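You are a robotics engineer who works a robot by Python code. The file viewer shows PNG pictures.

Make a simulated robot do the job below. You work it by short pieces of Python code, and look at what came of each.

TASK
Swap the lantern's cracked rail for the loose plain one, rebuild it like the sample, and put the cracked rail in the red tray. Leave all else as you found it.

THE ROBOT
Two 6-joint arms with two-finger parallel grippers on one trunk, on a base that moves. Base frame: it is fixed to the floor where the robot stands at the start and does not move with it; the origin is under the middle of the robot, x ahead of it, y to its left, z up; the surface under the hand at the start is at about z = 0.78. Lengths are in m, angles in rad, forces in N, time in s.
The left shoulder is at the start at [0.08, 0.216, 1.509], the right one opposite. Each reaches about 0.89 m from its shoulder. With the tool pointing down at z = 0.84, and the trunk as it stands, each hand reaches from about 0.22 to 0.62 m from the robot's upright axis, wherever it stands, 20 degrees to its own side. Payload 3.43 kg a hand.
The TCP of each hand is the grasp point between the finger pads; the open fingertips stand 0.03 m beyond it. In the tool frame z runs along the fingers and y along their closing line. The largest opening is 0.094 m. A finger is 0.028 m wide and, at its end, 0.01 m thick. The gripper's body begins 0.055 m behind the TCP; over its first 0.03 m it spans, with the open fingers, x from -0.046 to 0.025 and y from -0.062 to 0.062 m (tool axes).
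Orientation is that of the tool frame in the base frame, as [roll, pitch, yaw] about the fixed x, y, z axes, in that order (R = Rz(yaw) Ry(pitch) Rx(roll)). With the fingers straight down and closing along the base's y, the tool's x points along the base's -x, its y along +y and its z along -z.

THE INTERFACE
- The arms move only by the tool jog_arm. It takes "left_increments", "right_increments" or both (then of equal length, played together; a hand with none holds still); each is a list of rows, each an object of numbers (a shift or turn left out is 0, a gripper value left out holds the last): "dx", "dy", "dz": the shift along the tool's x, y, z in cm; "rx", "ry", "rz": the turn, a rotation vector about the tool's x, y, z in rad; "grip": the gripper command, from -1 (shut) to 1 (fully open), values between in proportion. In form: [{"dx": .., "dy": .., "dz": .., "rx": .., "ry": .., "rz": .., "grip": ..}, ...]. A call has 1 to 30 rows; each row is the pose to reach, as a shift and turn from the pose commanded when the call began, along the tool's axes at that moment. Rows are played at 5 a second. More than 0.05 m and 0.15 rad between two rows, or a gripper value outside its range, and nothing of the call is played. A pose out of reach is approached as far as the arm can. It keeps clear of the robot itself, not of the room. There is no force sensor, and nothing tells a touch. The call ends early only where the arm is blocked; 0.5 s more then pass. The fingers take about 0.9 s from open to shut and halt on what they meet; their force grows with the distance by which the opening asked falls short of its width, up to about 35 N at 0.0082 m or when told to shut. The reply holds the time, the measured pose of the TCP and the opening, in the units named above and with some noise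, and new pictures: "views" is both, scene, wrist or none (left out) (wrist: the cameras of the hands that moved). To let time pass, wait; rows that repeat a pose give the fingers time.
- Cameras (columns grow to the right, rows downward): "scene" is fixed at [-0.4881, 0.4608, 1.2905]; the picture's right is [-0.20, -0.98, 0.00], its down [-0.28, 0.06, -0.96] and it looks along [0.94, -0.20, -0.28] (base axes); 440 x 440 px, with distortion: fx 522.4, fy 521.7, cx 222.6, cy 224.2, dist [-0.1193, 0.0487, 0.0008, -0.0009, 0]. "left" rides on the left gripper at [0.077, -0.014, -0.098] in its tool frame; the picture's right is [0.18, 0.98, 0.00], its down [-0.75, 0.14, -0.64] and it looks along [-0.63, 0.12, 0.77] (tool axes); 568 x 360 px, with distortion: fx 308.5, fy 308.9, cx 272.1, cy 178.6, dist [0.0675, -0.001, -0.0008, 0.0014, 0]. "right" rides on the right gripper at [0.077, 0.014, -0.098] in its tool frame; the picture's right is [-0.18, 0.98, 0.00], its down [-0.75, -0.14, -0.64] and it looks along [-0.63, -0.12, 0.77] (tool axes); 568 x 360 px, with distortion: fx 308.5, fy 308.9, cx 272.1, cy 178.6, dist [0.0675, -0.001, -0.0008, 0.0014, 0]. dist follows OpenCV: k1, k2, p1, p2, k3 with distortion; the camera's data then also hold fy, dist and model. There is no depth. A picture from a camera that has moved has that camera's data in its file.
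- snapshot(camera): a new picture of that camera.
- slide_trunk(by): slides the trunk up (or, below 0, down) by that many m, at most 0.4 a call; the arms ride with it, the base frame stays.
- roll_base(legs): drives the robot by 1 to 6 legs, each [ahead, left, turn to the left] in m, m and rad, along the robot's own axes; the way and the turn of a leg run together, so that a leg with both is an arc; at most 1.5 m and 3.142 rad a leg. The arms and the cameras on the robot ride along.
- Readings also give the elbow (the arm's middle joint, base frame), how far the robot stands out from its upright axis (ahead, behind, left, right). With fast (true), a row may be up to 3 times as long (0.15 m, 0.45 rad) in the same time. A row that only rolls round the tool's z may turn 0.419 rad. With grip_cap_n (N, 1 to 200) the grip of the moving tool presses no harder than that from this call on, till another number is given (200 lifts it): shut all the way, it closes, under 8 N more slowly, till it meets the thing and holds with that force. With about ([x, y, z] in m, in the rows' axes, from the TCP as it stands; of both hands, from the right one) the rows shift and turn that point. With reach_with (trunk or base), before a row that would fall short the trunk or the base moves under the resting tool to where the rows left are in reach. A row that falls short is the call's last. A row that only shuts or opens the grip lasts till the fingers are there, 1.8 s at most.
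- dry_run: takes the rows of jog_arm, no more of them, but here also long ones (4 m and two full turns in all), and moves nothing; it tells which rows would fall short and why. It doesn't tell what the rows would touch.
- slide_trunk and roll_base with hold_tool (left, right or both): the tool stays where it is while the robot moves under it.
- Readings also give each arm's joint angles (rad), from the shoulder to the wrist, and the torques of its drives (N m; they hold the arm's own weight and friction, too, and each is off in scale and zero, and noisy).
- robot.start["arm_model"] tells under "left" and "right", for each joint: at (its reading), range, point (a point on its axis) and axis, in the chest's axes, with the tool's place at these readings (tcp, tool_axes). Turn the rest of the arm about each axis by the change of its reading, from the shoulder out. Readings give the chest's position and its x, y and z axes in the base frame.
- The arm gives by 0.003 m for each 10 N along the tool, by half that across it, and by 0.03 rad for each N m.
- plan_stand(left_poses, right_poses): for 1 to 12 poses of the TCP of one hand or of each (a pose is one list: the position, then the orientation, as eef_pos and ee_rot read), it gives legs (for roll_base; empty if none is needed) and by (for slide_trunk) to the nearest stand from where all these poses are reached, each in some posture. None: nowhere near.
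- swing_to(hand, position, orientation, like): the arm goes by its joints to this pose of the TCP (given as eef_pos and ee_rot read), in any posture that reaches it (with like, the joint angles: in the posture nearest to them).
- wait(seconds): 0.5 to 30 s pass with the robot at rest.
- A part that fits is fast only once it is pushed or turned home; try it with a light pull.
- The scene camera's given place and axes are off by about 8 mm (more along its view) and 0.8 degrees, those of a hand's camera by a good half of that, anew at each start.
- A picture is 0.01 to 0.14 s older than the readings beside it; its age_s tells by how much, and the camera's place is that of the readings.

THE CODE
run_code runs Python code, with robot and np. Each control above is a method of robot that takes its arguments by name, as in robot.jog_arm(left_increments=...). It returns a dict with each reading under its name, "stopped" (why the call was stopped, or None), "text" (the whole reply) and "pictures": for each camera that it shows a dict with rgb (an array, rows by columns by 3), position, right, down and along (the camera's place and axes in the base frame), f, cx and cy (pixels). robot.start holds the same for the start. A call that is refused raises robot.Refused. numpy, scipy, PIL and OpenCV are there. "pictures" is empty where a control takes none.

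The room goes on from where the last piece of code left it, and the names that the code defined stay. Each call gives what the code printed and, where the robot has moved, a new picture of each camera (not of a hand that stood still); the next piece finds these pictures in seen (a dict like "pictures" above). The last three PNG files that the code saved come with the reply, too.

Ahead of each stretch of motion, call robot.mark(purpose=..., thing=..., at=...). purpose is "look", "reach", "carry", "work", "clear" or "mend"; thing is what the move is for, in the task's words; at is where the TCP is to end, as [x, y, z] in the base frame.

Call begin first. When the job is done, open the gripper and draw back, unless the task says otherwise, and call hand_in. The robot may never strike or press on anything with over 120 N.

Request:
begin()

```text
The code runs in /workdir/runs/start0.
t: 0.0
left_eef_pos: [0.4395, 0.4702, 1.0671]
left_ee_rot: [3.141, 0.0, 3.141]
left_finger_gap: 0.0941
left_joint angles: [0.616, 0.286, 0.0, 1.724, 0.0, -2.011, -0.616]
left_joint torques: [-0.87, 15.98, 1.27, 4.79, 0.09, 0.08, 0.01]
left_elbow: [0.1933, 0.2944, 1.1691]
right_eef_pos: [0.5324, 0.0108, 1.102]
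right_ee_rot: [3.141, 0.002, 3.141]
right_finger_gap: 0.0939
right_joint angles: [-0.463, 0.485, 0.0, 1.527, 0.0, -2.011, 0.463]
right_joint torques: [2.19, 17.44, 0.08, 8.32, -0.15, 0.21, -0.29]
right_elbow: [0.2595, -0.1227, 1.2072]
trunk travel left (down, up): [-0.84, 0.0]
robot x, y, heading: [-0.0037, -0.0005, 0.001]
stands out: [0.584, 0.332, 0.533, 0.309]
chest position: [-0.0004, -0.0002, 1.5092]
chest axes: [[1.0, 0.0, -0.0002], [0.0, 1.0, -0.0001], [0.0002, 0.0001, 1.0]]
at 0 s; pictures: scene, right, left
```

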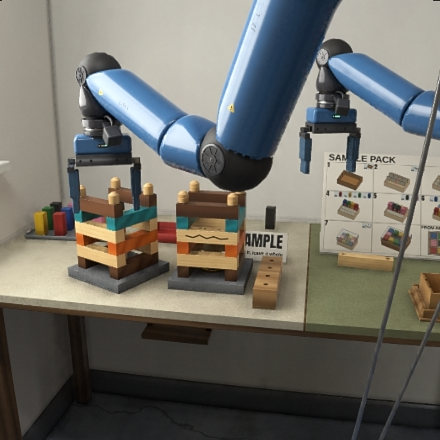

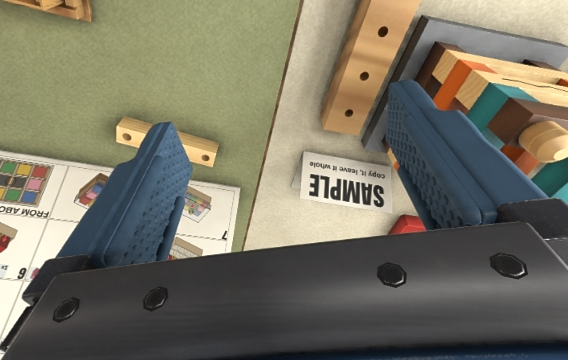

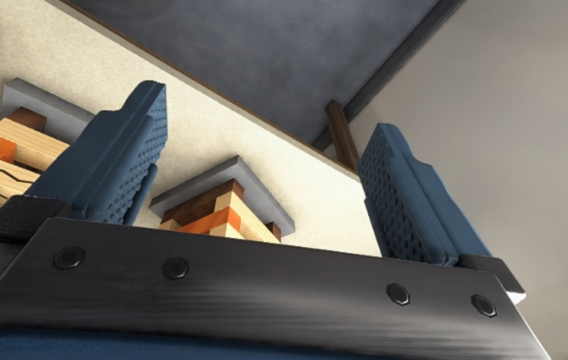

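```python
from PIL import Image
import cv2, json
print(robot.start.keys())
for k,v in robot.start['pictures'].items():
    print(k,{a:b for a,b in v.items() if a!='rgb'})
print(robot.start['arm_model'])
def save(name,rgb,box=None,s=3):
    im=Image.fromarray(np.asarray(rgb).astype(np.uint8))
    if box: im=im.crop(box)
    im=im.resize((int(im.width*s),int(im.height*s)),Image.LANCZOS); im.save(name); return name
P=robot.start['pictures']
save('a.png',P['scene']['rgb'],(50,150,310,330),5)
save('b.png',P['right']['rgb'],None,2.5)
save('c.png',P['scene']['rgb'],None,2.5)
```

```text
dict_keys(['stopped', 'text', 't', 'left_eef_pos', 'left_ee_rot', 'left_finger_gap', 'left_joint angles', 'left_joint torques', 'left_elbow', 'right_eef_pos', 'right_ee_rot', 'right_finger_gap', 'right_joint angles', 'right_joint torques', 'right_elbow', 'trunk travel left (down, up)', 'robot x, y, heading', 'stands out', 'chest position', 'chest axes', 'pictures', 'arm_model'])
scene {'position': array([-0.4881,  0.4608,  1.2905]), 'right': array([-0.2037, -0.979 ,  0.    ]), 'down': array([-0.2756,  0.0573, -0.9596]), 'along': array([ 0.9395, -0.1955, -0.2815]), 'f': 522.4, 'cx': 222.6, 'cy': 224.2, 'fy': 521.7, 'dist': array([-0.1193,  0.0487,  0.0008, -0.0009,  0.    ]), 'model': 'radial', 'age_s': 0.099}
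right {'position': array([0.4555, 0.0235, 1.1996]), 'right': array([ 0.183 ,  0.9831, -0.0015]), 'down': array([ 0.7528, -0.1391,  0.6434]), 'along': array([ 0.6323, -0.1189, -0.7656]), 'f': 308.5, 'cx': 272.1, 'cy': 178.6, 'fy': 308.9, 'dist': array([ 0.0675, -0.001 , -0.0008,  0.0014,  0.    ]), 'model': 'radial', 'age_s': 0.1}
left {'position': array([0.3629, 0.4565, 1.1662]), 'right': array([-1.834e-01,  9.830e-01, -3.000e-04]), 'down': array([0.753 , 0.1407, 0.6428]), 'along': array([ 0.6319,  0.1177, -0.766 ]), 'f': 308.5, 'cx': 272.1, 'cy': 178.6, 'fy': 308.9, 'dist': array([ 0.0675, -0.001 , -0.0008,  0.0014,  0.    ]), 'model': 'radial', 'age_s': 0.103}
{'left': {'at': [0.61645, 0.28554, 0.0, 1.72456, 0.00017, -2.00992, -0.61628], 'range': [[-1.8675, 1.8675], [-1.15192, 2.16421], [0.0, 0.0], [0.03491, 2.56563], [-2.86234, 2.86234], [-2.00713, 2.00713], [-3.00197, 3.00197]], 'point': [[0.0796, 0.2155, 0.1021], [0.0796, 0.2155, 0.0003], [0.1047, 0.2332, -0.1041], [0.192, 0.2951, -0.337], [0.2799, 0.3573, -0.3273], [0.4394, 0.4703, -0.2354], [0.4394, 0.4703, -0.3054]], 'axis': [[-0.0002, -0.0001, 1.0], [0.5781, -0.816, 0.0], [0.0, 0.0, 0.0], [0.5781, -0.816, 0.0], [-0.7384, -0.5231, -0.4256], [0.5781, -0.816, 0.0002], [-0.0005, -0.0001, 1.0]], 'slides': [False, False, False, False, False, False, False], 'tcp': [0.4394, 0.4703, -0.4404], 'tool_axes': [[-1.0, -0.0001, -0.0005], [-0.0001, 1.0, 0.0001], [0.0005, 0.0001, -1.0]]}, 'right': {'at': [-0.46269, 0.48468, 0.0, 1.52681, -0.00017, -2.00992, 0.46269], 'range': [[-1.8675, 1.8675], [-1.15192, 2.16421], [0.0, 0.0], [0.03491, 2.56563], [-2.86234, 2.86234], [-2.00713, 2.00713], [-3.00197, 3.00197]], 'point': [[0.0796, -0.2158, 0.1021], [0.0796, -0.2158, 0.0002], [0.125, -0.1932, -0.096], [0.2601, -0.1258, -0.3032], [0.3565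, -0.0777, -0.2933], [0.5313, 0.0094, -0.2011], [0.5314, 0.0095, -0.2711]], 'axis': [[0.0002, 0.0001, -1.0], [0.4463, -0.8949, 0.0], [0.0, 0.0, 0.0], [0.4463, -0.8949, 0.0], [0.8093, 0.4036, 0.4268], [0.4463, -0.8949, 0.0001], [0.0016, 0.0007, -1.0]], 'slides': [False, False, False, False, False, False, False], 'tcp': [0.5316, 0.0096, -0.4061], 'tool_axes': [[-1.0, 0.0, -0.0016], [0.0, 1.0, 0.0007], [0.0016, 0.0007, -1.0]]}}
at 0 s; pictures: a.png, b.png, c.png
```

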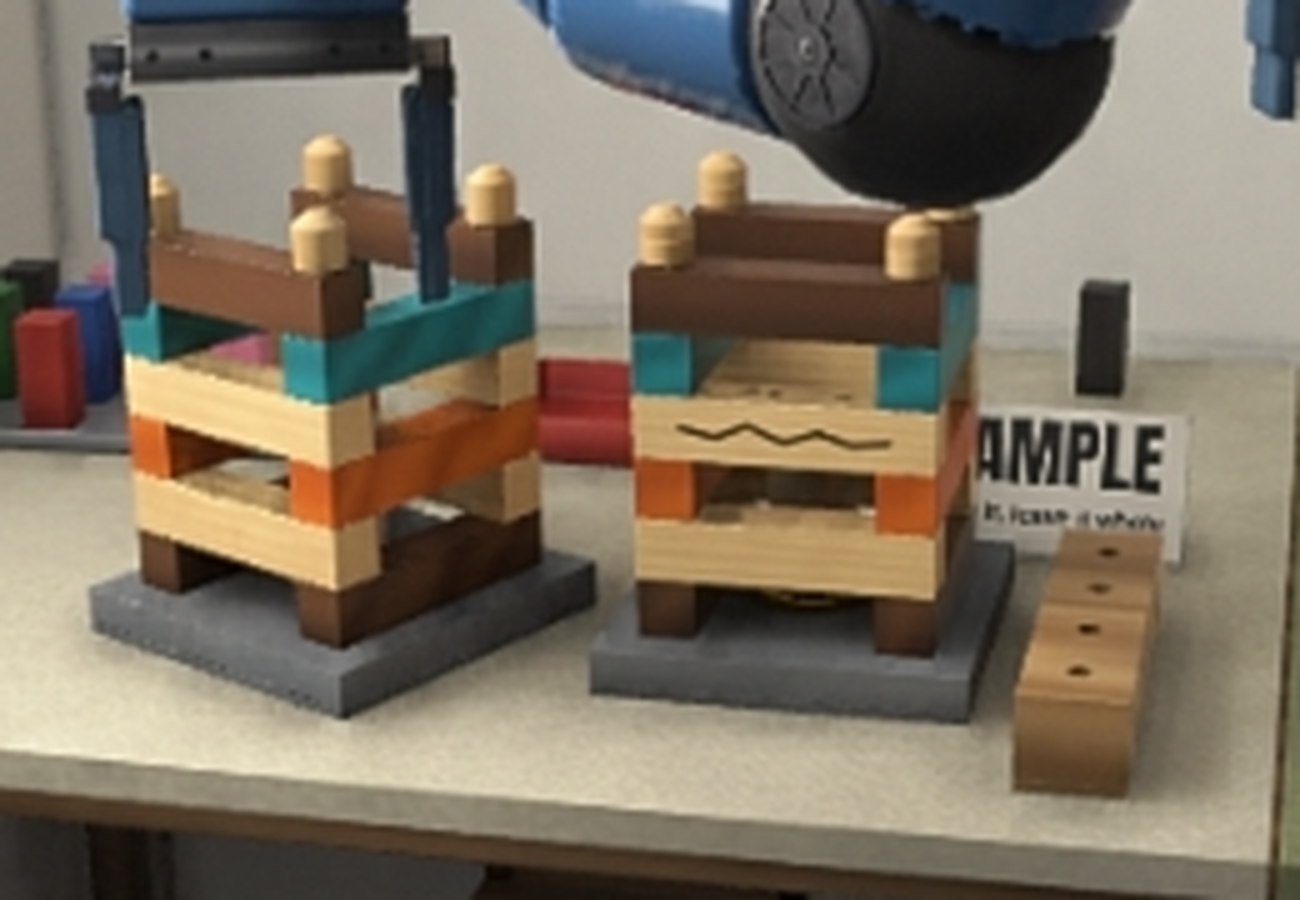

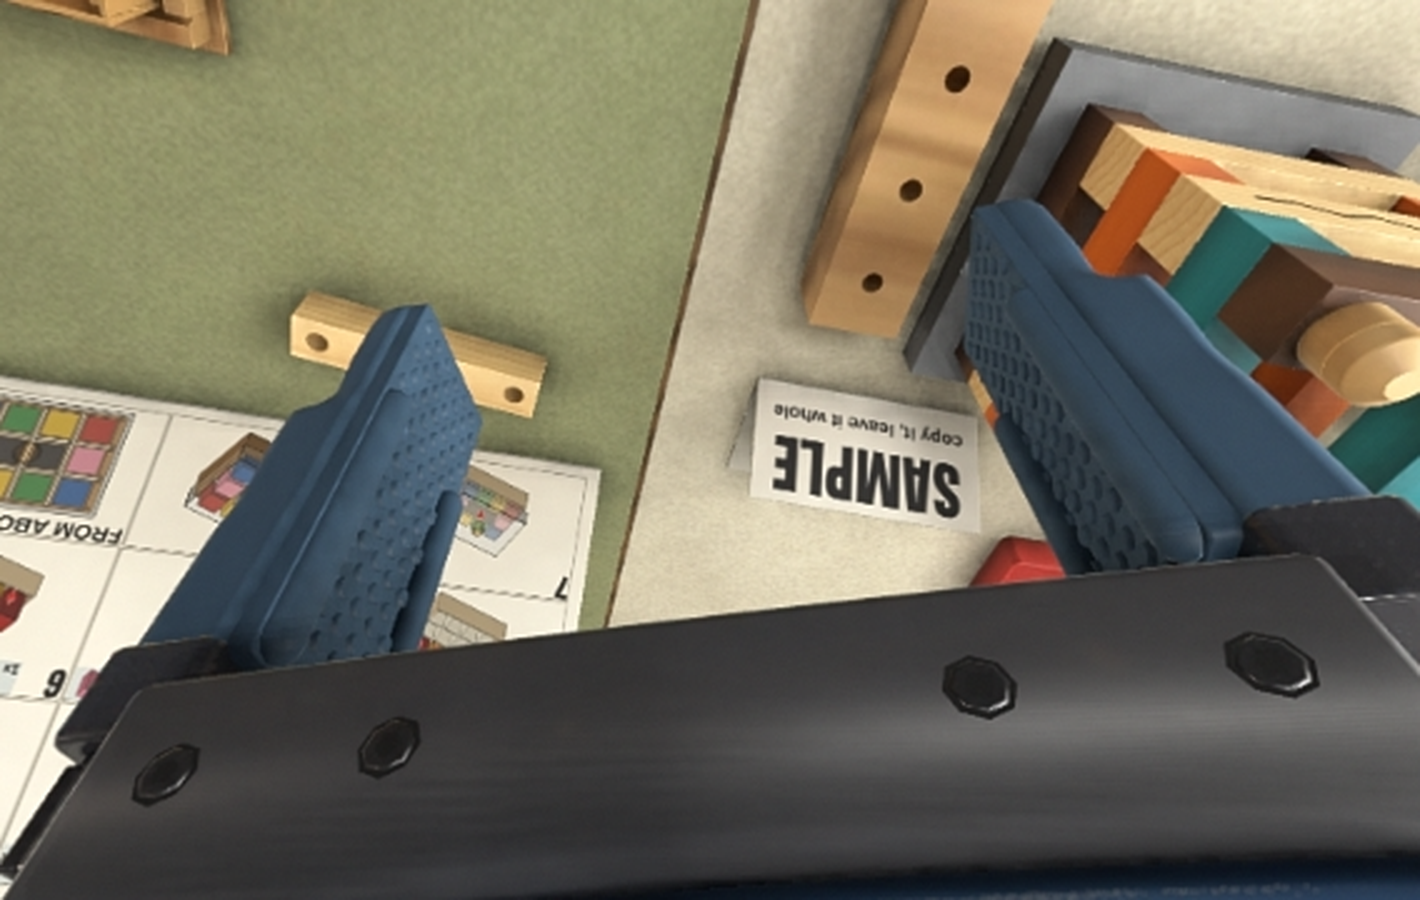

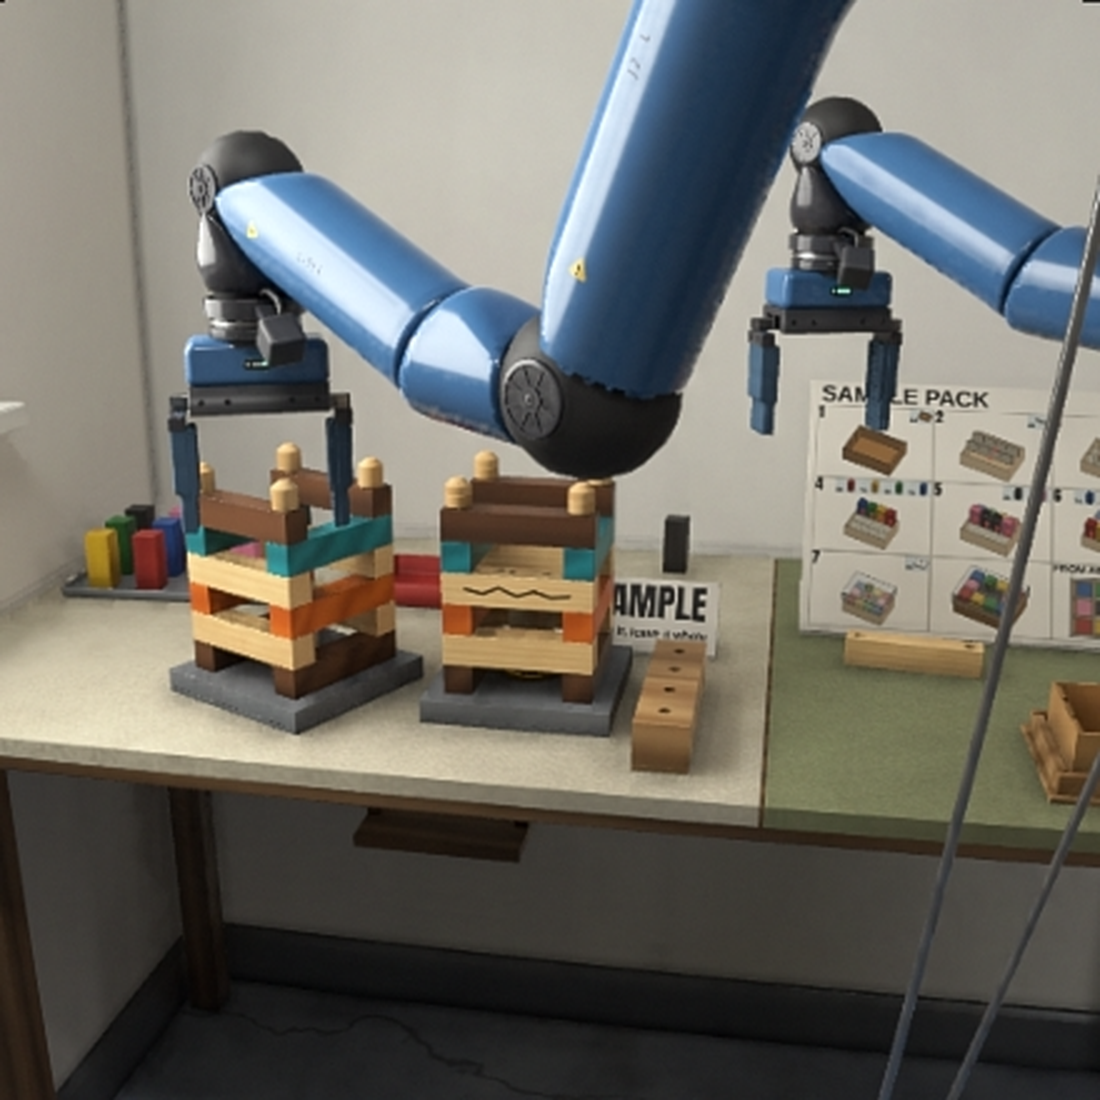

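```python
from scipy.spatial.transform import Rotation as Rot
from scipy.optimize import least_squares
def Kd(c): return np.array([[c['f'],0,c['cx']],[0,c['fy'],c['cy']],[0,0,1.]]), np.array(c['dist'],float)
def Rc(c):
    M=np.array([c['right'],c['down'],c['along']],float).T
    U,_,V=np.linalg.svd(M); return U@V
def ray(c,uv):
    K,d=Kd(c); n=cv2.undistortPointsIter(np.array(uv,float).reshape(-1,1,2),K,d,None,None,(cv2.TERM_CRITERIA_COUNT|cv2.TERM_CRITERIA_EPS,50,1e-10)).reshape(-1,2)
    v=np.c_[n,np.ones(len(n))]@Rc(c).T
    return v/np.linalg.norm(v,axis=1,keepdims=True)
def onz(c,uv,z):
    v=ray(c,uv); p=np.array(c['position']); t=(z-p[2])/v[:,2]
    return p+v*t[:,None]
def proj(c,X):
    K,d=Kd(c); X=np.array(X,float).reshape(-1,3); Y=(X-np.array(c['position']))@Rc(c)
    return cv2.projectPoints(Y,np.zeros(3),np.zeros(3),K,d)[0].reshape(-1,2)
def tri(obs):
    A=np.zeros((3,3));b=np.zeros(3)
    for c,uv in obs:
        v=ray(c,uv)[0];M=np.eye(3)-np.outer(v,v);A+=M;b+=M@np.array(c['position'])
    X=np.linalg.solve(A,b)
    return X,[np.round(proj(c,X)[0]-np.array(uv),1) for c,uv in obs]
def snap(cam,n=4):
    L=[robot.snapshot(camera=cam) for i in range(n)]
    L=[l['pictures'][cam] for l in L]
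    c=dict(L[0]); c['rgb']=np.mean([l['rgb'] for l in L],0)
    for k in ['position','right','down','along']: c[k]=np.mean([l[k] for l in L],0)
    return c
def zoom(name,c,box=None,s=4,step=10,pts=None,gain=1.0):
    rgb=np.clip(np.asarray(c['rgb'],float)*gain,0,255).astype(np.uint8)
    if box is None: box=(0,0,rgb.shape[1],rgb.shape[0])
    x0,y0,x1,y1=box
    im=np.array(Image.fromarray(rgb).crop(box).resize((int((x1-x0)*s),int((y1-y0)*s)),Image.BICUBIC))
    im=np.ascontiguousarray(im)
    for x in range(int(np.ceil(x0/step))*step,x1,step):
        u=int((x-x0+.5)*s); cv2.line(im,(u,0),(u,8),(255,255,0),1)
        if x%(2*step)==0: cv2.putText(im,str(x),(u-12,20),0,0.4,(255,0,255),1)
    for y in range(int(np.ceil(y0/step))*step,y1,step):
        u=int((y-y0+.5)*s); cv2.line(im,(0,u),(8,u),(255,255,0),1)
        if y%(2*step)==0: cv2.putText(im,str(y),(10,u+4),0,0.4,(255,0,255),1)
    if pts is not None:
        for p in pts:
            q=(int(round((p[0]-x0+.5)*s)),int(round((p[1]-y0+.5)*s))); cv2.drawMarker(im,q,(0,255,0),cv2.MARKER_CROSS,9,1)
    Image.fromarray(im).save(name)
np.set_printoptions(precision=4,suppress=True)
r=robot.snapshot(camera='scene'); print(r.keys(), r['text'])
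S0=snap('scene',8); R0=snap('right',6); L0=snap('left',6)
zoom('a.png',S0,(160,170,300,320),8)
zoom('b.png',R0,(300,0,568,240),4)
zoom('c.png',S0,(55,165,185,305),8)
```

```text
dict_keys(['stopped', 'text', 'taken', 'pictures']) taken
at 0 s; pictures: a.png, b.png, c.png
```

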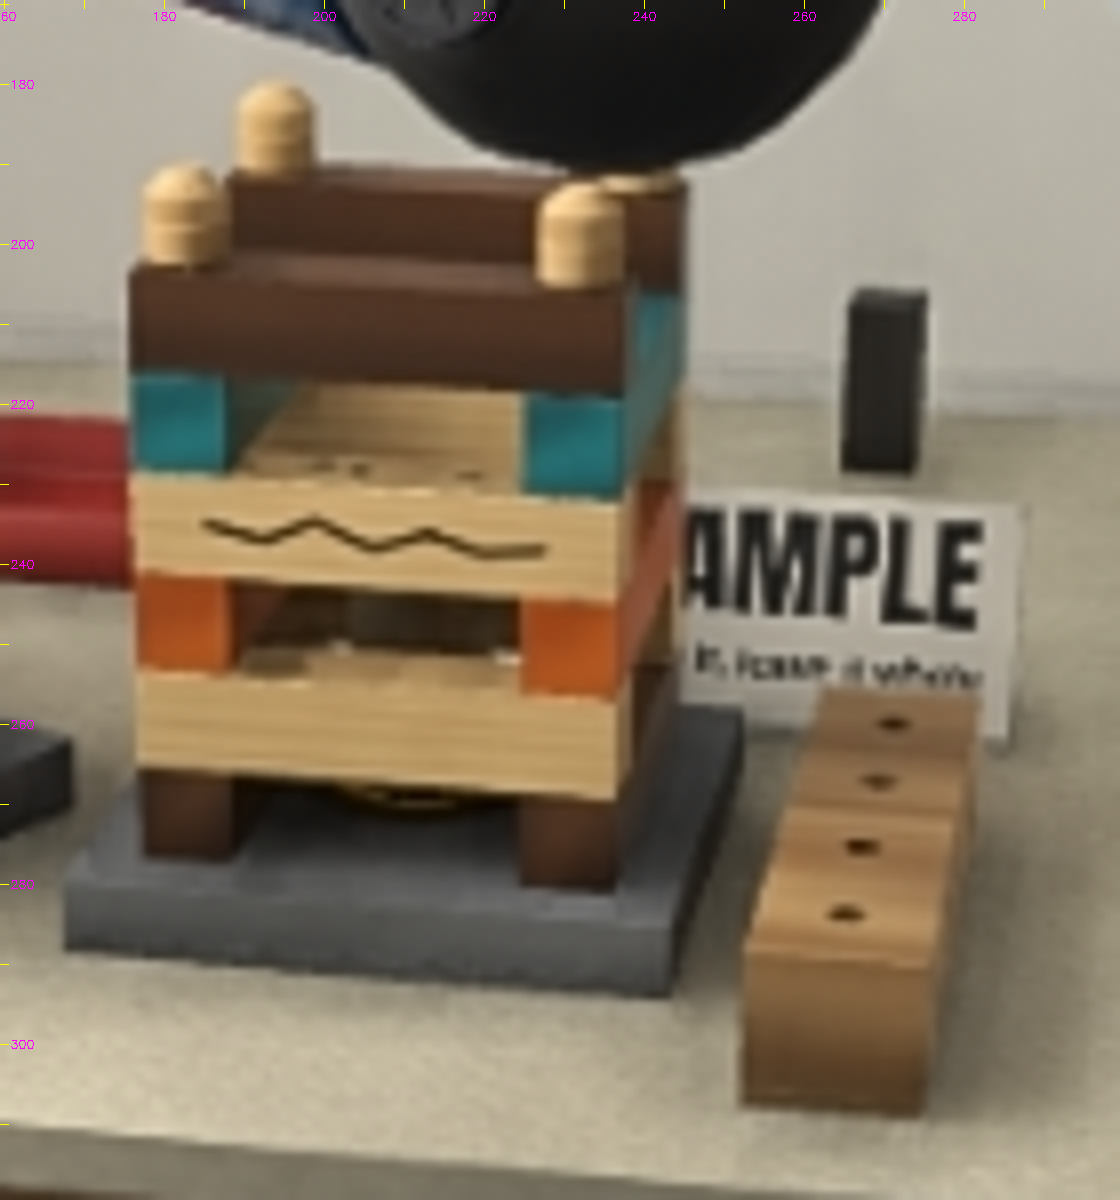

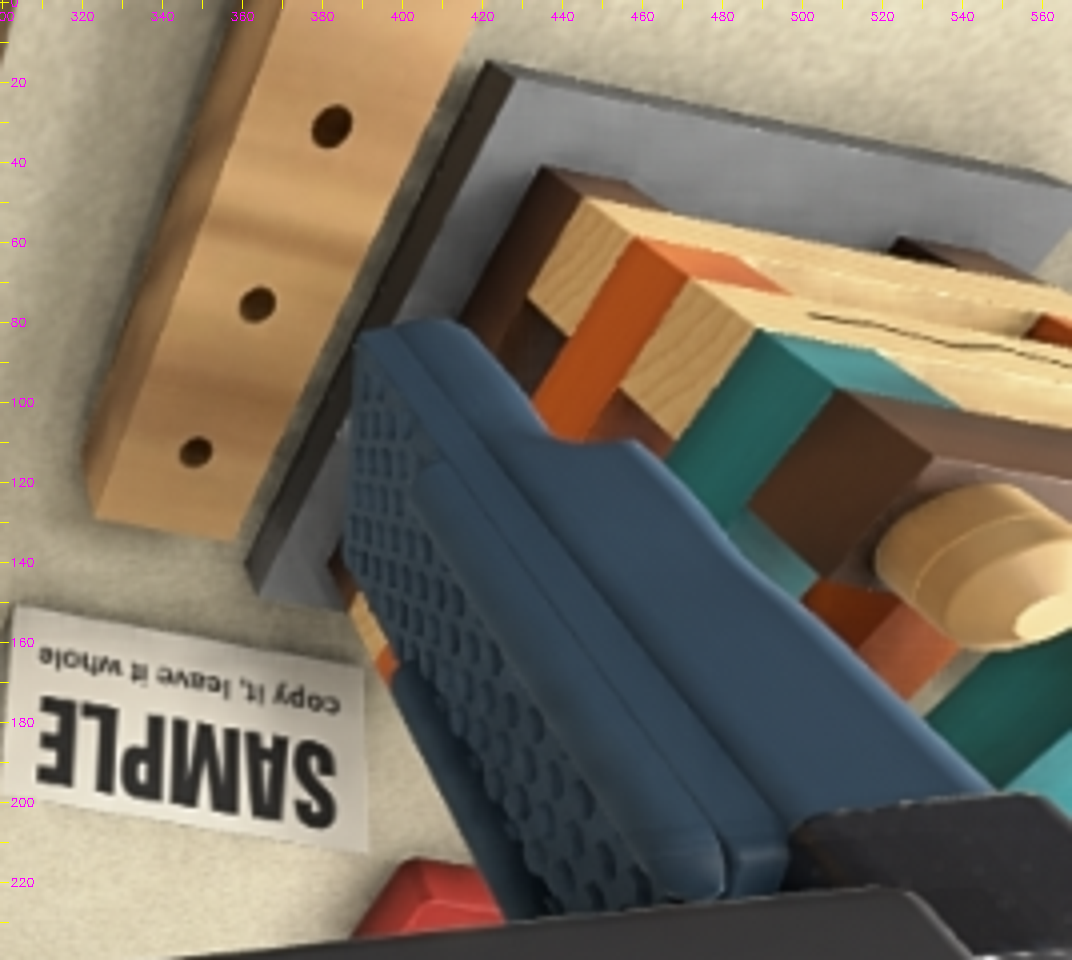

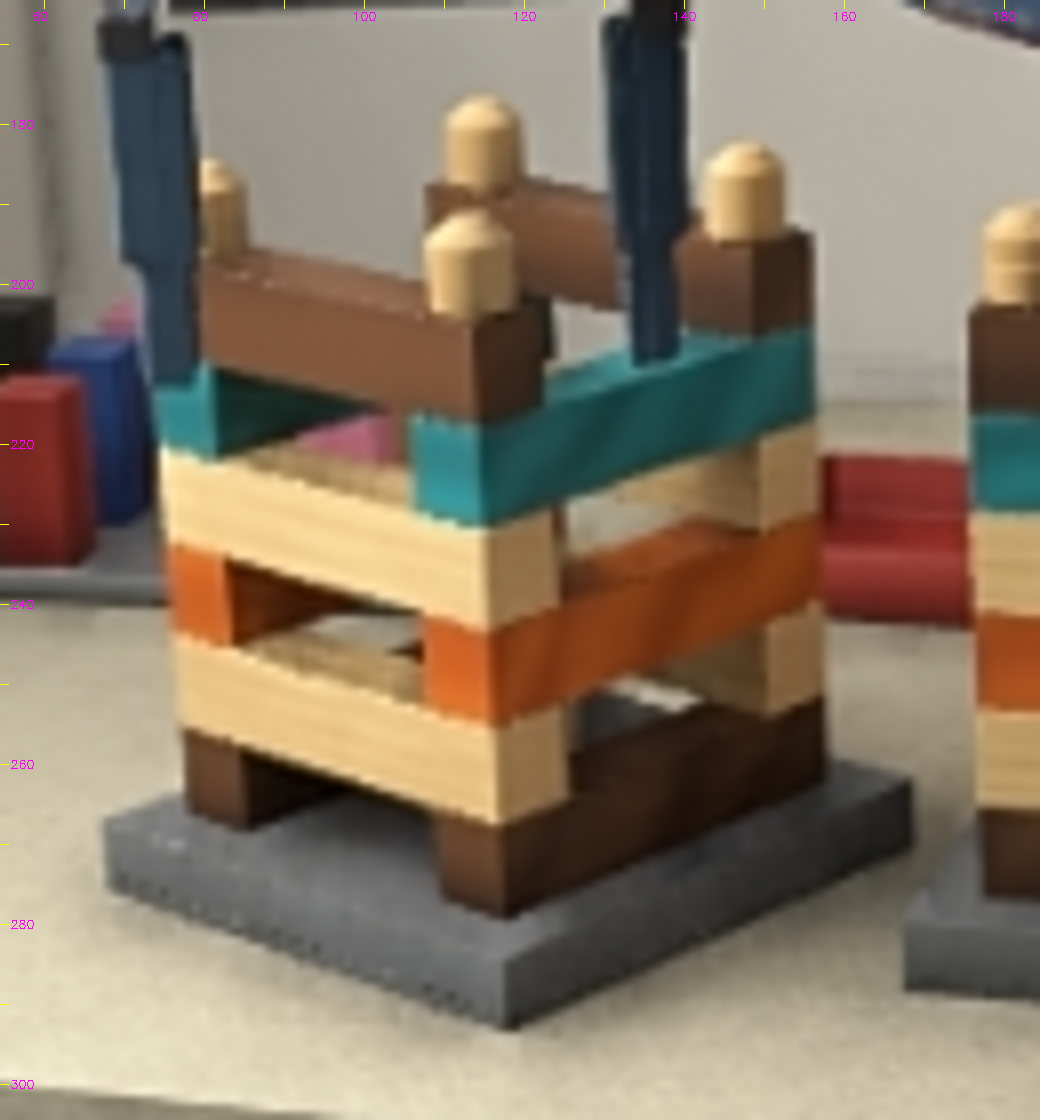

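```python
def T(n,*o): 
    X,e=tri(o); print(n,X,e); return X
T('h4',(S0,(271,259.8)),(R0,(348.3,112.3)))
T('h3',(S0,(269.3,267)),(R0,(363.6,75.5)))
T('h2',(S0,(267.2,275.2)),(R0,(382.2,31)))
T('base FR top',(S0,(243.2,286.7)),(R0,(427.5,19.5)))
T('base FR bot',(S0,(243,294)),(R0,(421,15)))
T('base BR top',(S0,(252.2,258)),(R0,(364,147.5)))
T('L1 FR bot',(S0,(236.3,280.3)),(R0,(434.5,41)))
T('L2 FR bot',(S0,(236.5,269)),(R0,(445.5,48.5)))
T('L3 FR bot',(S0,(236.5,256.5)),(R0,(457.5,58.3)))
T('L4 FR bot',(S0,(236.7,244.5)),(R0,(471.5,68.5)))
T('L5 FR bot',(S0,(237,231.7)),(R0,(488.3,81.5)))
T('L6 FR bot',(S0,(237.3,219)),(R0,(508,96.5)))
T('L6 FR top',(S0,(237.6,206.2)),(R0,(532,113)))
T('knob top',(S0,(232.2,192.8)),(R0,(560,153)))
zoom('a.png',S0,(320,220,440,340),8)
zoom('b.png',R0,(90,90,250,200),6)
zoom('c.png',L0,(0,50,330,260),4)
```

```text
h4 [0.6656 0.0912 0.8419] [array([3.2, 1.5]), array([6.2, 2.7])]
h3 [0.6206 0.1094 0.8416] [array([3.1, 1.4]), array([6.5, 2.6])]
h2 [0.576 0.128 0.84 ] [array([3.1, 1.4]), array([6.9, 2.6])]
base FR top [0.5829 0.1831 0.813 ] [array([2.8, 1.6]), array([6.4, 2.4])]
base FR bot [0.5825 0.1829 0.7948] [array([3. , 1.7]), array([6.6, 2.4])]
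base BR top [0.7426 0.1174 0.8196] [array([3.3, 2. ]), array([6.2, 3.1])]
L1 FR bot [0.6065 0.193  0.8192] [array([3.1, 2. ]), array([7.3, 2.9])]
L2 FR bot [0.606  0.1933 0.8476] [array([3., 2.]), array([7.5, 3. ])]
L3 FR bot [0.6063 0.1933 0.8776] [array([3.1, 2.2]), array([8.6, 3.6])]
L4 FR bot [0.606  0.1933 0.9064] [array([3. , 2.4]), array([9.4, 4. ])]
L5 FR bot [0.6062 0.1931 0.9366] [array([2.9, 2.5]), array([10.3,  4.6])]
L6 FR bot [0.6064 0.193  0.966 ] [array([2.8, 2.7]), array([11.4,  5.4])]
L6 FR top [0.6058 0.193  0.9953] [array([2.7, 3. ]), array([13.3,  6.5])]
knob top [0.6255 0.2014 1.021 ] [array([2.4, 3.3]), array([14.9,  8.3])]
at 0 s; pictures: a.png, b.png, c.png
```

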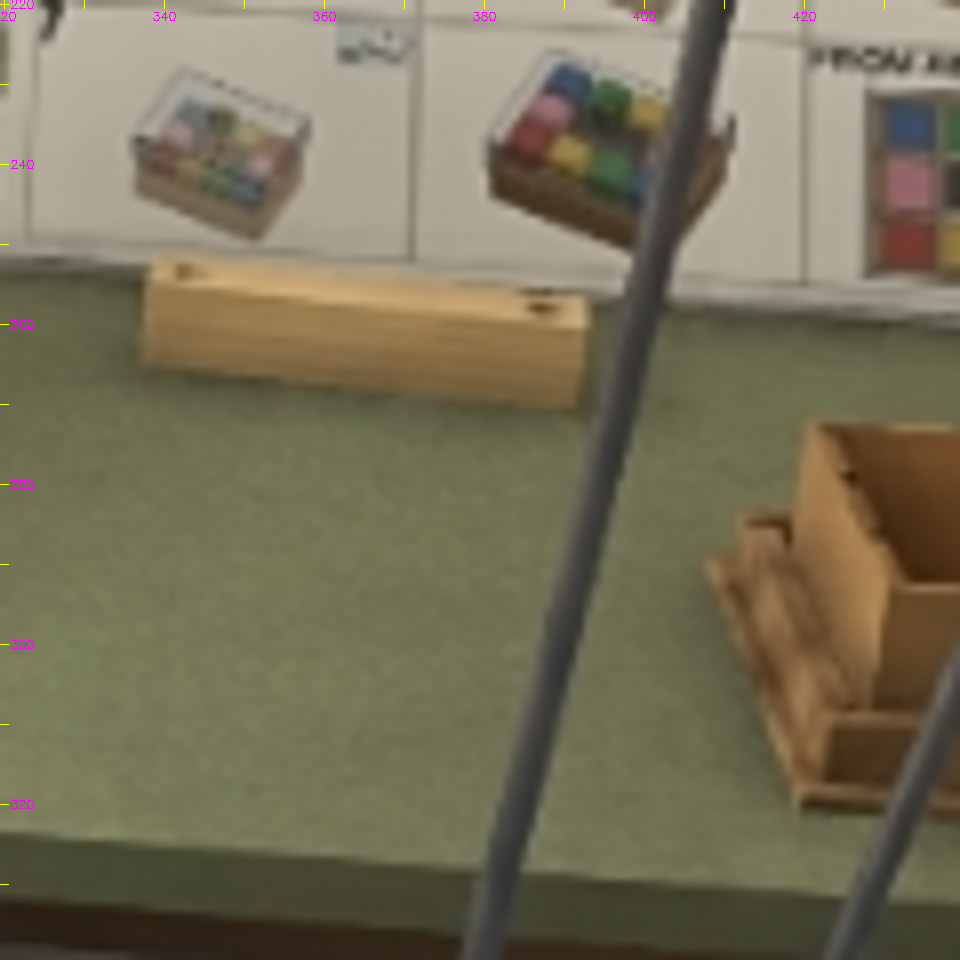

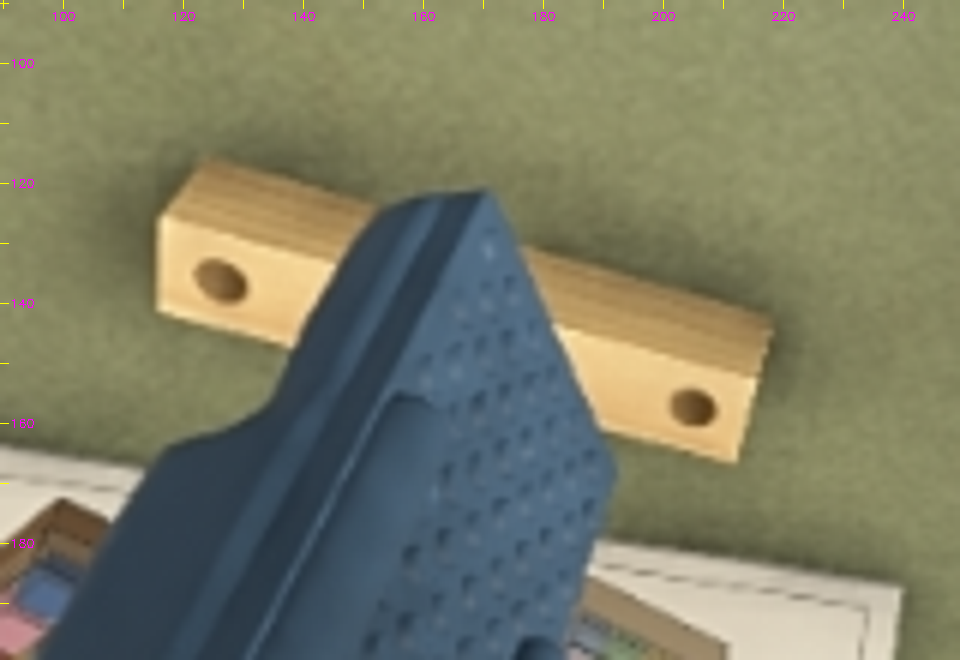

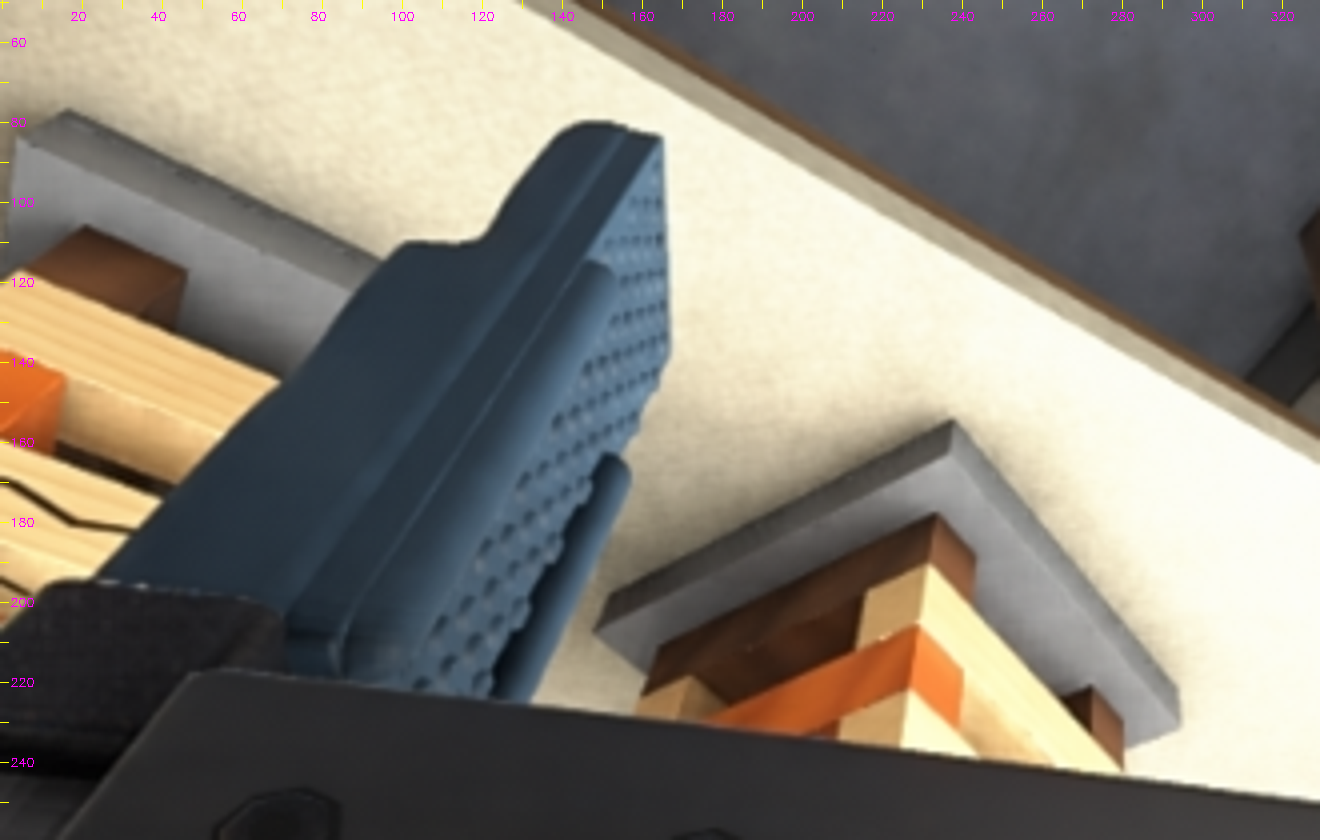

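```python
L=[robot.snapshot(camera='right')['pictures']['right'] for i in range(5)]
print(np.array([np.r_[l['position'],l['along']] for l in L]))
def corr(c,d):
    R=Rc(c); R2=R@Rot.from_rotvec(d[:3]).as_matrix(); c2=dict(c)
    c2['position']=np.array(c['position'])+R@d[3:6]; c2['right'],c2['down'],c2['along']=R2.T
    return c2
def Rz(a): return Rot.from_euler('z',a).as_matrix()
names=['x','y','yaw','z0','B','bh','Lr','w','h','sx','sy','syaw','bx','by','byaw','bz','bp','rx','ry','ryaw','p']
x0=dict(x=.70,y=.23,yaw=-.39,z0=.78,B=.18,bh=.018,Lr=.14,w=.028,h=.03,sx=.72,sy=.45,syaw=-1.0,bx=.6,by=.11,byaw=-.39,bz=.05,bp=.05,rx=.72,ry=-.15,ryaw=-.39,p=.112)
def pts0(q):
    lan=lambda u,v,z: np.array([q['x'],q['y'],q['z0']])+Rz(q['yaw'])@np.array([u,v,z])
    sam=lambda u,v,z: np.array([q['sx'],q['sy'],q['z0']])+Rz(q['syaw'])@np.array([u,v,z])
    blk=lambda u,v,z: np.array([q['bx'],q['by'],q['z0']])+Rz(q['byaw'])@np.array([u,v,z])
    ral=lambda u,v,z: np.array([q['rx'],q['ry'],q['z0']])+Rz(q['ryaw'])@np.array([u,v,z])
    B=q['B']/2;l=q['Lr']/2;bh=q['bh'];h=q['h'];w=q['w'];p=q['p']/2
    O=[]
    for i,uv in enumerate([(265.2,283.6),(267.2,275.2),(269.3,267),(271,259.8)]): O.append(('S',blk((i-1.5)*q['bp'],0,q['bz']),uv))
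    for i,uv in enumerate([(382.2,31),(363.6,75.5),(348.3,112.3)]): O.append(('R',blk((i-.5)*q['bp'],0,q['bz']),uv))
    O+=[('S',lan(-B,-B,bh),(243.2,286.7)),('S',lan(-B,-B,0),(243,294)),('S',lan(B,-B,bh),(252.2,258)),('S',lan(-B,B,bh),(167.5,281)),('S',lan(-B,B,0),(167.5,288.2)),
        ('R',lan(-B,-B,bh),(427.5,19.5)),('R',lan(-B,-B,0),(421,15)),('R',lan(B,-B,bh),(364,147.5)),('R',lan(B,-B,0),(360.5,139.5)),
        ('L',lan(-B,-B,0),(16,77)),('L',lan(-B,-B,bh),(4,84)),('L',lan(-l,-l,bh),(21,106)),('L',lan(-l,-l+w,bh),(46,117)),('R',lan(-l,-l+w,bh),(455.5,44.5)),('R',lan(-l,l-w,bh),(524,58.5))]
    for k,(a,b) in enumerate(zip([(236.3,280.3),(236.5,269),(236.5,256.5),(236.7,244.5),(237,231.7),(237.3,219),(237.6,206.2)],[(434.5,41),(445.5,48.5),(457.5,58.3),(471.5,68.5),(488.3,81.5),(508,96.5),(532,113)])):
        O+=[('S',lan(-l,-l,bh+k*h),a),('R',lan(-l,-l,bh+k*h),b)]
    for k,a in enumerate([(177.2,276.5),(176.7,265.3),(176.5,253),(176.2,240.7),(176,228.2),(175.8,215.8),(175.6,203)]): O.append(('S',lan(-l,l,bh+k*h),a))
    O+=[('S',lan(l,-l,bh+6*h),(245.3,192)),('R',lan(-l+w,-l,bh+5*h),(486,126)),('R',lan(-l+w,-l,bh+3*h),(454,96)),('R',lan(-l+w,-l,bh+1*h),(431,74))]
    O+=[('S',sam(-B,-B,0),(118,293)),('S',sam(-B,-B,bh),(117.7,284.5)),('S',sam(B,-B,bh),(168.5,262)),('S',sam(-B,B,bh),(67.5,267)),('S',sam(-B,B,0),(67.5,275)),
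        ('L',sam(-B,-B,0),(237.5,154.5)),('L',sam(-B,-B,bh),(237,165)),('L',sam(B,-B,0),(151,198.5)),('L',sam(B,-B,bh),(147.5,207.5)),('L',sam(-B,B,0),(294,222)),('L',sam(-B,B,bh),(294.5,231)),
        ('L',sam(-l,-l,bh),(233,177.5)),('L',sam(-l,-l,bh+h),(231,190.5)),('L',sam(-l,-l,bh+2*h),(229,205.5)),('L',sam(-l,-l,bh+3*h),(226.5,222)),('S',sam(-l,-l,bh),(117.5,279)),('S',sam(-l,-l,bh+3*h),(115.7,243)),('S',sam(-l,-l,bh+6*h),(113.8,204))]
    O+=[('R',ral(0,-p,h),(126,136.3)),('R',ral(0,p,h),(204.7,157.3)),('R',ral(-w/2,-l,0),(124,115.5)),('R',ral(-w/2,-l,h),(116,125.5)),('R',ral(w/2,-l,h),(115.5,141)),('R',ral(-w/2,l,0),(218,142.5)),('R',ral(-w/2,l,h),(215,152.3)),('R',ral(w/2,l,h),(212,166.3)),
        ('S',ral(0,p,h),(342.7,253.3)),('S',ral(0,-p,h),(387.2,257.8)),('S',ral(-w/2,-l,0),(391.8,270.6)),('S',ral(-w/2,l,0),(337.2,265.2))]
    return O
def res0(x):
    q=dict(zip(names,x)); n=len(names); C={'S':corr(S0,x[n:n+6]),'R':corr(R0,x[n+6:n+12]),'L':corr(L0,x[n+12:n+18])}
    r=[(proj(C[k],X)[0]-uv)/0.5 for k,X,uv in pts0(q)]
    pr=np.r_[x[n:n+3]/.008,x[n+3:n+6]/.006,x[n+6:n+9]/.005,x[n+9:n+12]/.003,x[n+12:n+15]/.005,x[n+15:n+18]/.003]
    return np.r_[np.concatenate(r),pr]
s=least_squares(res0,np.r_[[x0[k] for k in names],np.zeros(18)],loss='soft_l1')
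Q=dict(zip(names,s.x)); n=len(names); D={'scene':s.x[n:n+6],'right':s.x[n+6:n+12],'left':s.x[n+12:n+18]}
print({k:round(v,4) for k,v in Q.items()}); print(D); print(np.sqrt(np.mean(s.fun[:-18]**2))*.5, np.abs(s.fun[:-18]).max()*.5)
Sc=corr(S0,D['scene']); Rr=corr(R0,D['right']); Lc=corr(L0,D['left'])
z0=Q['z0']
print('table edge',onz(Sc,[(60,300.5),(160,310),(300,321),(440,331.5)],z0), onz(Lc,[(132,50),(330,166)],z0))
print('tray',onz(Sc,[(158,242),(176,243)],z0), onz(Rr,[(402,214)],z0),onz(Rr,[(402,214)],z0+.025))
print('sign',onz(Rr,[(303,150.5),(390,166)],z0),onz(Sc,[(285,262)],z0))
print('poster',onz(Rr,[(240,187),(90,164)],z0))
print('box',onz(Rr,[(92,21),(0,8)],z0),onz(Sc,[(419,321),(408,292)],z0))
print('black',onz(Sc,[(269,228.5)],z0), 'back edge',onz(Sc,[(300,222),(160,215)],z0))
```

```text
[[ 0.4555  0.0235  1.1996  0.6323 -0.1189 -0.7656]
 [ 0.4555  0.0235  1.1996  0.6323 -0.1189 -0.7656]
 [ 0.4555  0.0235  1.1996  0.6323 -0.1189 -0.7656]
 [ 0.4555  0.0235  1.1996  0.6323 -0.1189 -0.7656]
 [ 0.4555  0.0235  1.1996  0.6323 -0.1189 -0.7656]]
{'x': np.float64(0.697), 'y': np.float64(0.2255), 'yaw': np.float64(-0.3906), 'z0': np.float64(0.7829), 'B': np.float64(0.1791), 'bh': np.float64(0.0228), 'Lr': np.float64(0.1411), 'w': np.float64(0.0272), 'h': np.float64(0.0301), 'sx': np.float64(0.7698), 'sy': np.float64(0.4511), 'syaw': np.float64(-0.8357), 'bx': np.float64(0.5979), 'by': np.float64(0.1118), 'byaw': np.float64(-0.3926), 'bz': np.float64(0.0448), 'bp': np.float64(0.05), 'rx': np.float64(0.6845), 'ry': np.float64(-0.1832), 'ryaw': np.float64(-0.5118), 'p': np.float64(0.1142)}
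{'scene': array([-0.0067,  0.0162, -0.0023, -0.0061,  0.0076,  0.0066]), 'right': array([ 0.0034, -0.0005, -0.0012, -0.0026,  0.0009,  0.0002]), 'left': array([-0.0032,  0.0023, -0.0052,  0.0016, -0.0002, -0.0017])}
0.39846606034465104 1.6804603701220344
table edge [[ 0.6267  0.5871  0.7829]
 [ 0.5365  0.3719  0.7829]
 [ 0.4258  0.0955  0.7829]
 [ 0.3174 -0.1647  0.7829]] [[0.5162 0.3173 0.7829]
 [0.6377 0.6028 0.7829]]
tray [[0.9929 0.3291 0.7829]
 [0.9732 0.2779 0.7829]] [[0.9295 0.1848 0.7829]] [[0.9011 0.1749 0.8079]]
sign [[0.7482 0.0168 0.7829]
 [0.8065 0.1564 0.7829]] [[0.7579 0.0134 0.7829]]
poster [[ 0.8068 -0.1042  0.7829]
 [ 0.7123 -0.3363  0.7829]]
box [[ 0.5157 -0.2126  0.7829]
 [ 0.4884 -0.3075  0.7829]] [[ 0.3686 -0.1485  0.7829]
 [ 0.5072 -0.2069  0.7829]]
black [[ 1.0582 -0.0362  0.7829]] back edge [[ 1.1089 -0.1621  0.7829]
 [ 1.2879  0.2919  0.7829]]
at 0 s; pictures: none, as the robot has not moved
```

```python
AM=robot.start['arm_model']
def fk(h,q,full=False):
    m=AM[h]; R=np.eye(3); t=np.zeros(3); pts=[]
    for i in range(7):
        a=np.array(m['axis'][i]); p=np.array(m['point'][i]); pts.append(R@p+t)
        if np.linalg.norm(a)<.5: continue
        a=a/np.linalg.norm(a); Ri=Rot.from_rotvec(a*(q[i]-m['at'][i])).as_matrix()
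        t=R@(p-Ri@p)+t; R=R@Ri
    P=R@np.array(m['tcp'])+t; T=R@np.array(m['tool_axes']).T
    return (P,T,pts) if full else (P,T)
IDX=[0,1,3,4,5,6]
def ik(h,P,T,chest,q0):
    cp,cR=chest; Pl=cR.T@(np.array(P)-cp); Tl=cR.T@T
    rg=np.array(AM[h]['range'])[IDX]
    def f(x):
        q=np.zeros(7); q[IDX]=x; p,t=fk(h,q)
        return np.r_[p-Pl,0.2*Rot.from_matrix(t@Tl.T).as_rotvec()]
    x0=np.clip(np.array(q0)[IDX],rg[:,0]+1e-3,rg[:,1]-1e-3)
    s=least_squares(f,x0,bounds=(rg[:,0],rg[:,1]),xtol=1e-6,ftol=1e-8)
    q=np.zeros(7); q[IDX]=s.x
    return q,np.linalg.norm(s.fun)
TY=Q['yaw']; RT=Rz(TY)
def W(u,v,z): return RT@np.array([u,v,z])
def UV(P): return np.array(P)@RT
def tool(xdir_deg,tilt_deg=0):
    # xdir: table-frame direction of the tool's x (camera side); tilt>0: fingers lean toward the camera side
    a=TY+np.radians(xdir_deg); x=np.array([np.cos(a),np.sin(a),0]); z=np.array([0,0,-1.]); y=np.cross(z,x)
    return np.array([x,y,z]).T@Rot.from_euler('y',np.radians(tilt_deg)).as_matrix()
LC=UV([Q['x'],Q['y'],0]); BC=UV([Q['bx'],Q['by'],0]); print(LC,BC,UV([Q['rx'],Q['ry'],0]),UV([Q['sx'],Q['sy'],0]))
print(tool(60,40))
def chest_at(u,v,hd,dz=0): return (W(u,v,1.5092+dz),Rz(TY+np.radians(hd)))
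def test(ch):
    qr=[-0.3,0.4,0,1.3,0,-1.7,0.3]; ql=[0,0.4,0,1.3,0,-1.7,0]
    for n,(du,dv) in dict(NR=(-1,-1),FR=(1,-1),NL=(-1,1),FL=(1,1)).items():
        for xd,t in [(90,40),(30,40),(30,25)]:
            T=tool(xd,t); o=[]
            for z in [0.9865+.01,0.9865+.225]:
                P=W(LC[0]+du*.057,LC[1]+dv*.057,z)-.03*T[:,2]
                best=min([ik('right',P,T,ch,qr[:6]+[s7]) for s7 in (2.5,-2.5)],key=lambda a:round(a[1],4))
                o.append((np.round(best[0][IDX],2),round(best[1],4)))
            print(n,xd,t,o)
    for n,P,xd in [('nb',(LC[0]-.057,LC[1],.99),270),('fb',(LC[0]+.057,LC[1],.99),270),('rt',(LC[0],LC[1]-.057,.96),180),('lt',(LC[0],LC[1]+.057,.96),180),('new',(LC[0]-.057,LC[1],.93),270),('newup',(LC[0]-.057,LC[1],1.06),270),('loose',(.703,.091,.818),263),('park',(.48,.13,.818),270),('park',(.62,.13,.818),270)]:
        q,e=ik('right',W(*P),tool(xd),ch,qr); print(n,np.round(q[IDX],2),round(e,4))
    for xd in (90,270):
        q,e=ik('left',W(LC[0]-.057,LC[1],.93),tool(xd),ch,ql); print('crack',xd,np.round(q[IDX],2),round(e,4))
test(chest_at(.055,.15,40))
zoom('a.png',S0,(130,190,310,270),6)
```

```text
[0.5586 0.4739 0.    ] [0.5103 0.331  0.    ] [0.7027 0.0912 0.    ] [0.54   0.7102 0.    ]
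[[ 0.6068  0.6104  0.5091]
 [ 0.4676 -0.7921  0.3924]
 [ 0.6428  0.     -0.766 ]]
NR 90 40 [(array([-0.05, -0.05,  1.83,  0.51, -1.3 ,  2.31]), np.float64(0.0)), (array([-0.05,  0.21,  2.27,  0.52, -1.91,  2.65]), np.float64(0.0))]
NR 30 40 [(array([-0.51, -0.08,  1.86, -0.44, -1.24, -2.43]), np.float64(0.0)), (array([-0.51,  0.19,  2.3 , -0.44, -1.89, -2.73]), np.float64(0.0))]
NR 30 25 [(array([-0.42,  0.05,  1.83, -0.24, -1.51, -2.58]), np.float64(0.0)), (array([-0.43,  0.27,  2.22, -0.29, -2.01, -2.74]), np.float64(0.025))]
FR 90 40 [(array([ 0.13,  0.2 ,  1.53,  0.59, -1.35,  2.12]), np.float64(0.0)), (array([ 0.13,  0.41,  1.95,  0.6 , -1.88,  2.47]), np.float64(0.0))]
FR 30 40 [(array([-0.23,  0.07,  1.69, -0.28, -1.13, -2.7 ]), np.float64(0.0)), (array([-0.23,  0.31,  2.12, -0.26, -1.76, -2.88]), np.float64(0.0))]
FR 30 25 [(array([-0.18,  0.22,  1.61, -0.15, -1.42, -2.8 ]), np.float64(0.0)), (array([-0.18,  0.47,  1.98, -0.17, -2.01, -2.89]), np.float64(0.004))]
NL 90 40 [(array([-0.25,  0.19,  1.55,  0.42, -1.17,  2.47]), np.float64(0.0)), (array([-0.25,  0.4 ,  1.97,  0.39, -1.76,  2.71]), np.float64(0.0))]
NL 30 40 [(array([-0.6 ,  0.22,  1.5 , -0.5 , -1.23, -2.32]), np.float64(0.0)), (array([-0.6 ,  0.43,  1.92, -0.48, -1.78, -2.61]), np.float64(0.0))]
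NL 30 25 [(array([-0.53,  0.34,  1.44, -0.28, -1.44, -2.45]), np.float64(0.0)), (array([-0.53,  0.56,  1.8 , -0.31, -2.01, -2.62]), np.float64(0.0001))]
FL 90 40 [(array([-0.06,  0.41,  1.23,  0.53, -1.17,  2.24]), np.float64(0.0)), (array([-0.06,  0.57,  1.67,  0.49, -1.7 ,  2.53]), np.float64(0.0))]
FL 30 40 [(array([-0.37,  0.35,  1.32, -0.39, -1.08, -2.52]), np.float64(0.0)), (array([-0.37,  0.52,  1.75, -0.34, -1.65, -2.73]), np.float64(0.0))]
FL 30 25 [(array([-0.32,  0.49,  1.2 , -0.21, -1.31, -2.63]), np.float64(0.0)), (array([-0.32,  0.68,  1.59, -0.21, -1.87, -2.75]), np.float64(0.0))]
nb [-0.36  0.42  1.26 -0.   -1.69 -0.51] 0.0
fb [-0.18  0.66  0.86 -0.   -1.53 -0.69] 0.0
rt [-0.2   0.38  1.24 -0.   -1.62  0.9 ] 0.0
lt [-0.32  0.78  0.54 -0.   -1.32  1.02] 0.0
new [-0.36  0.44  1.04 -0.   -1.49 -0.51] 0.0
newup [-0.36  0.45  1.45 -0.   -1.9  -0.51] 0.0
loose [ 0.58  0.42  0.71 -0.   -1.13 -1.33] 0.0
park [ 0.3  -0.24  1.52 -0.   -1.28 -1.18] 0.0
park [ 0.45  0.14  1.12 -0.   -1.26 -1.32] 0.0
crack 90 [-0.5   0.58  0.82  0.   -1.4  -1.77] 0.0
crack 270 [-0.5   0.58  0.82  0.   -1.4   1.37] 0.0
at 0 s; pictures: a.png
```

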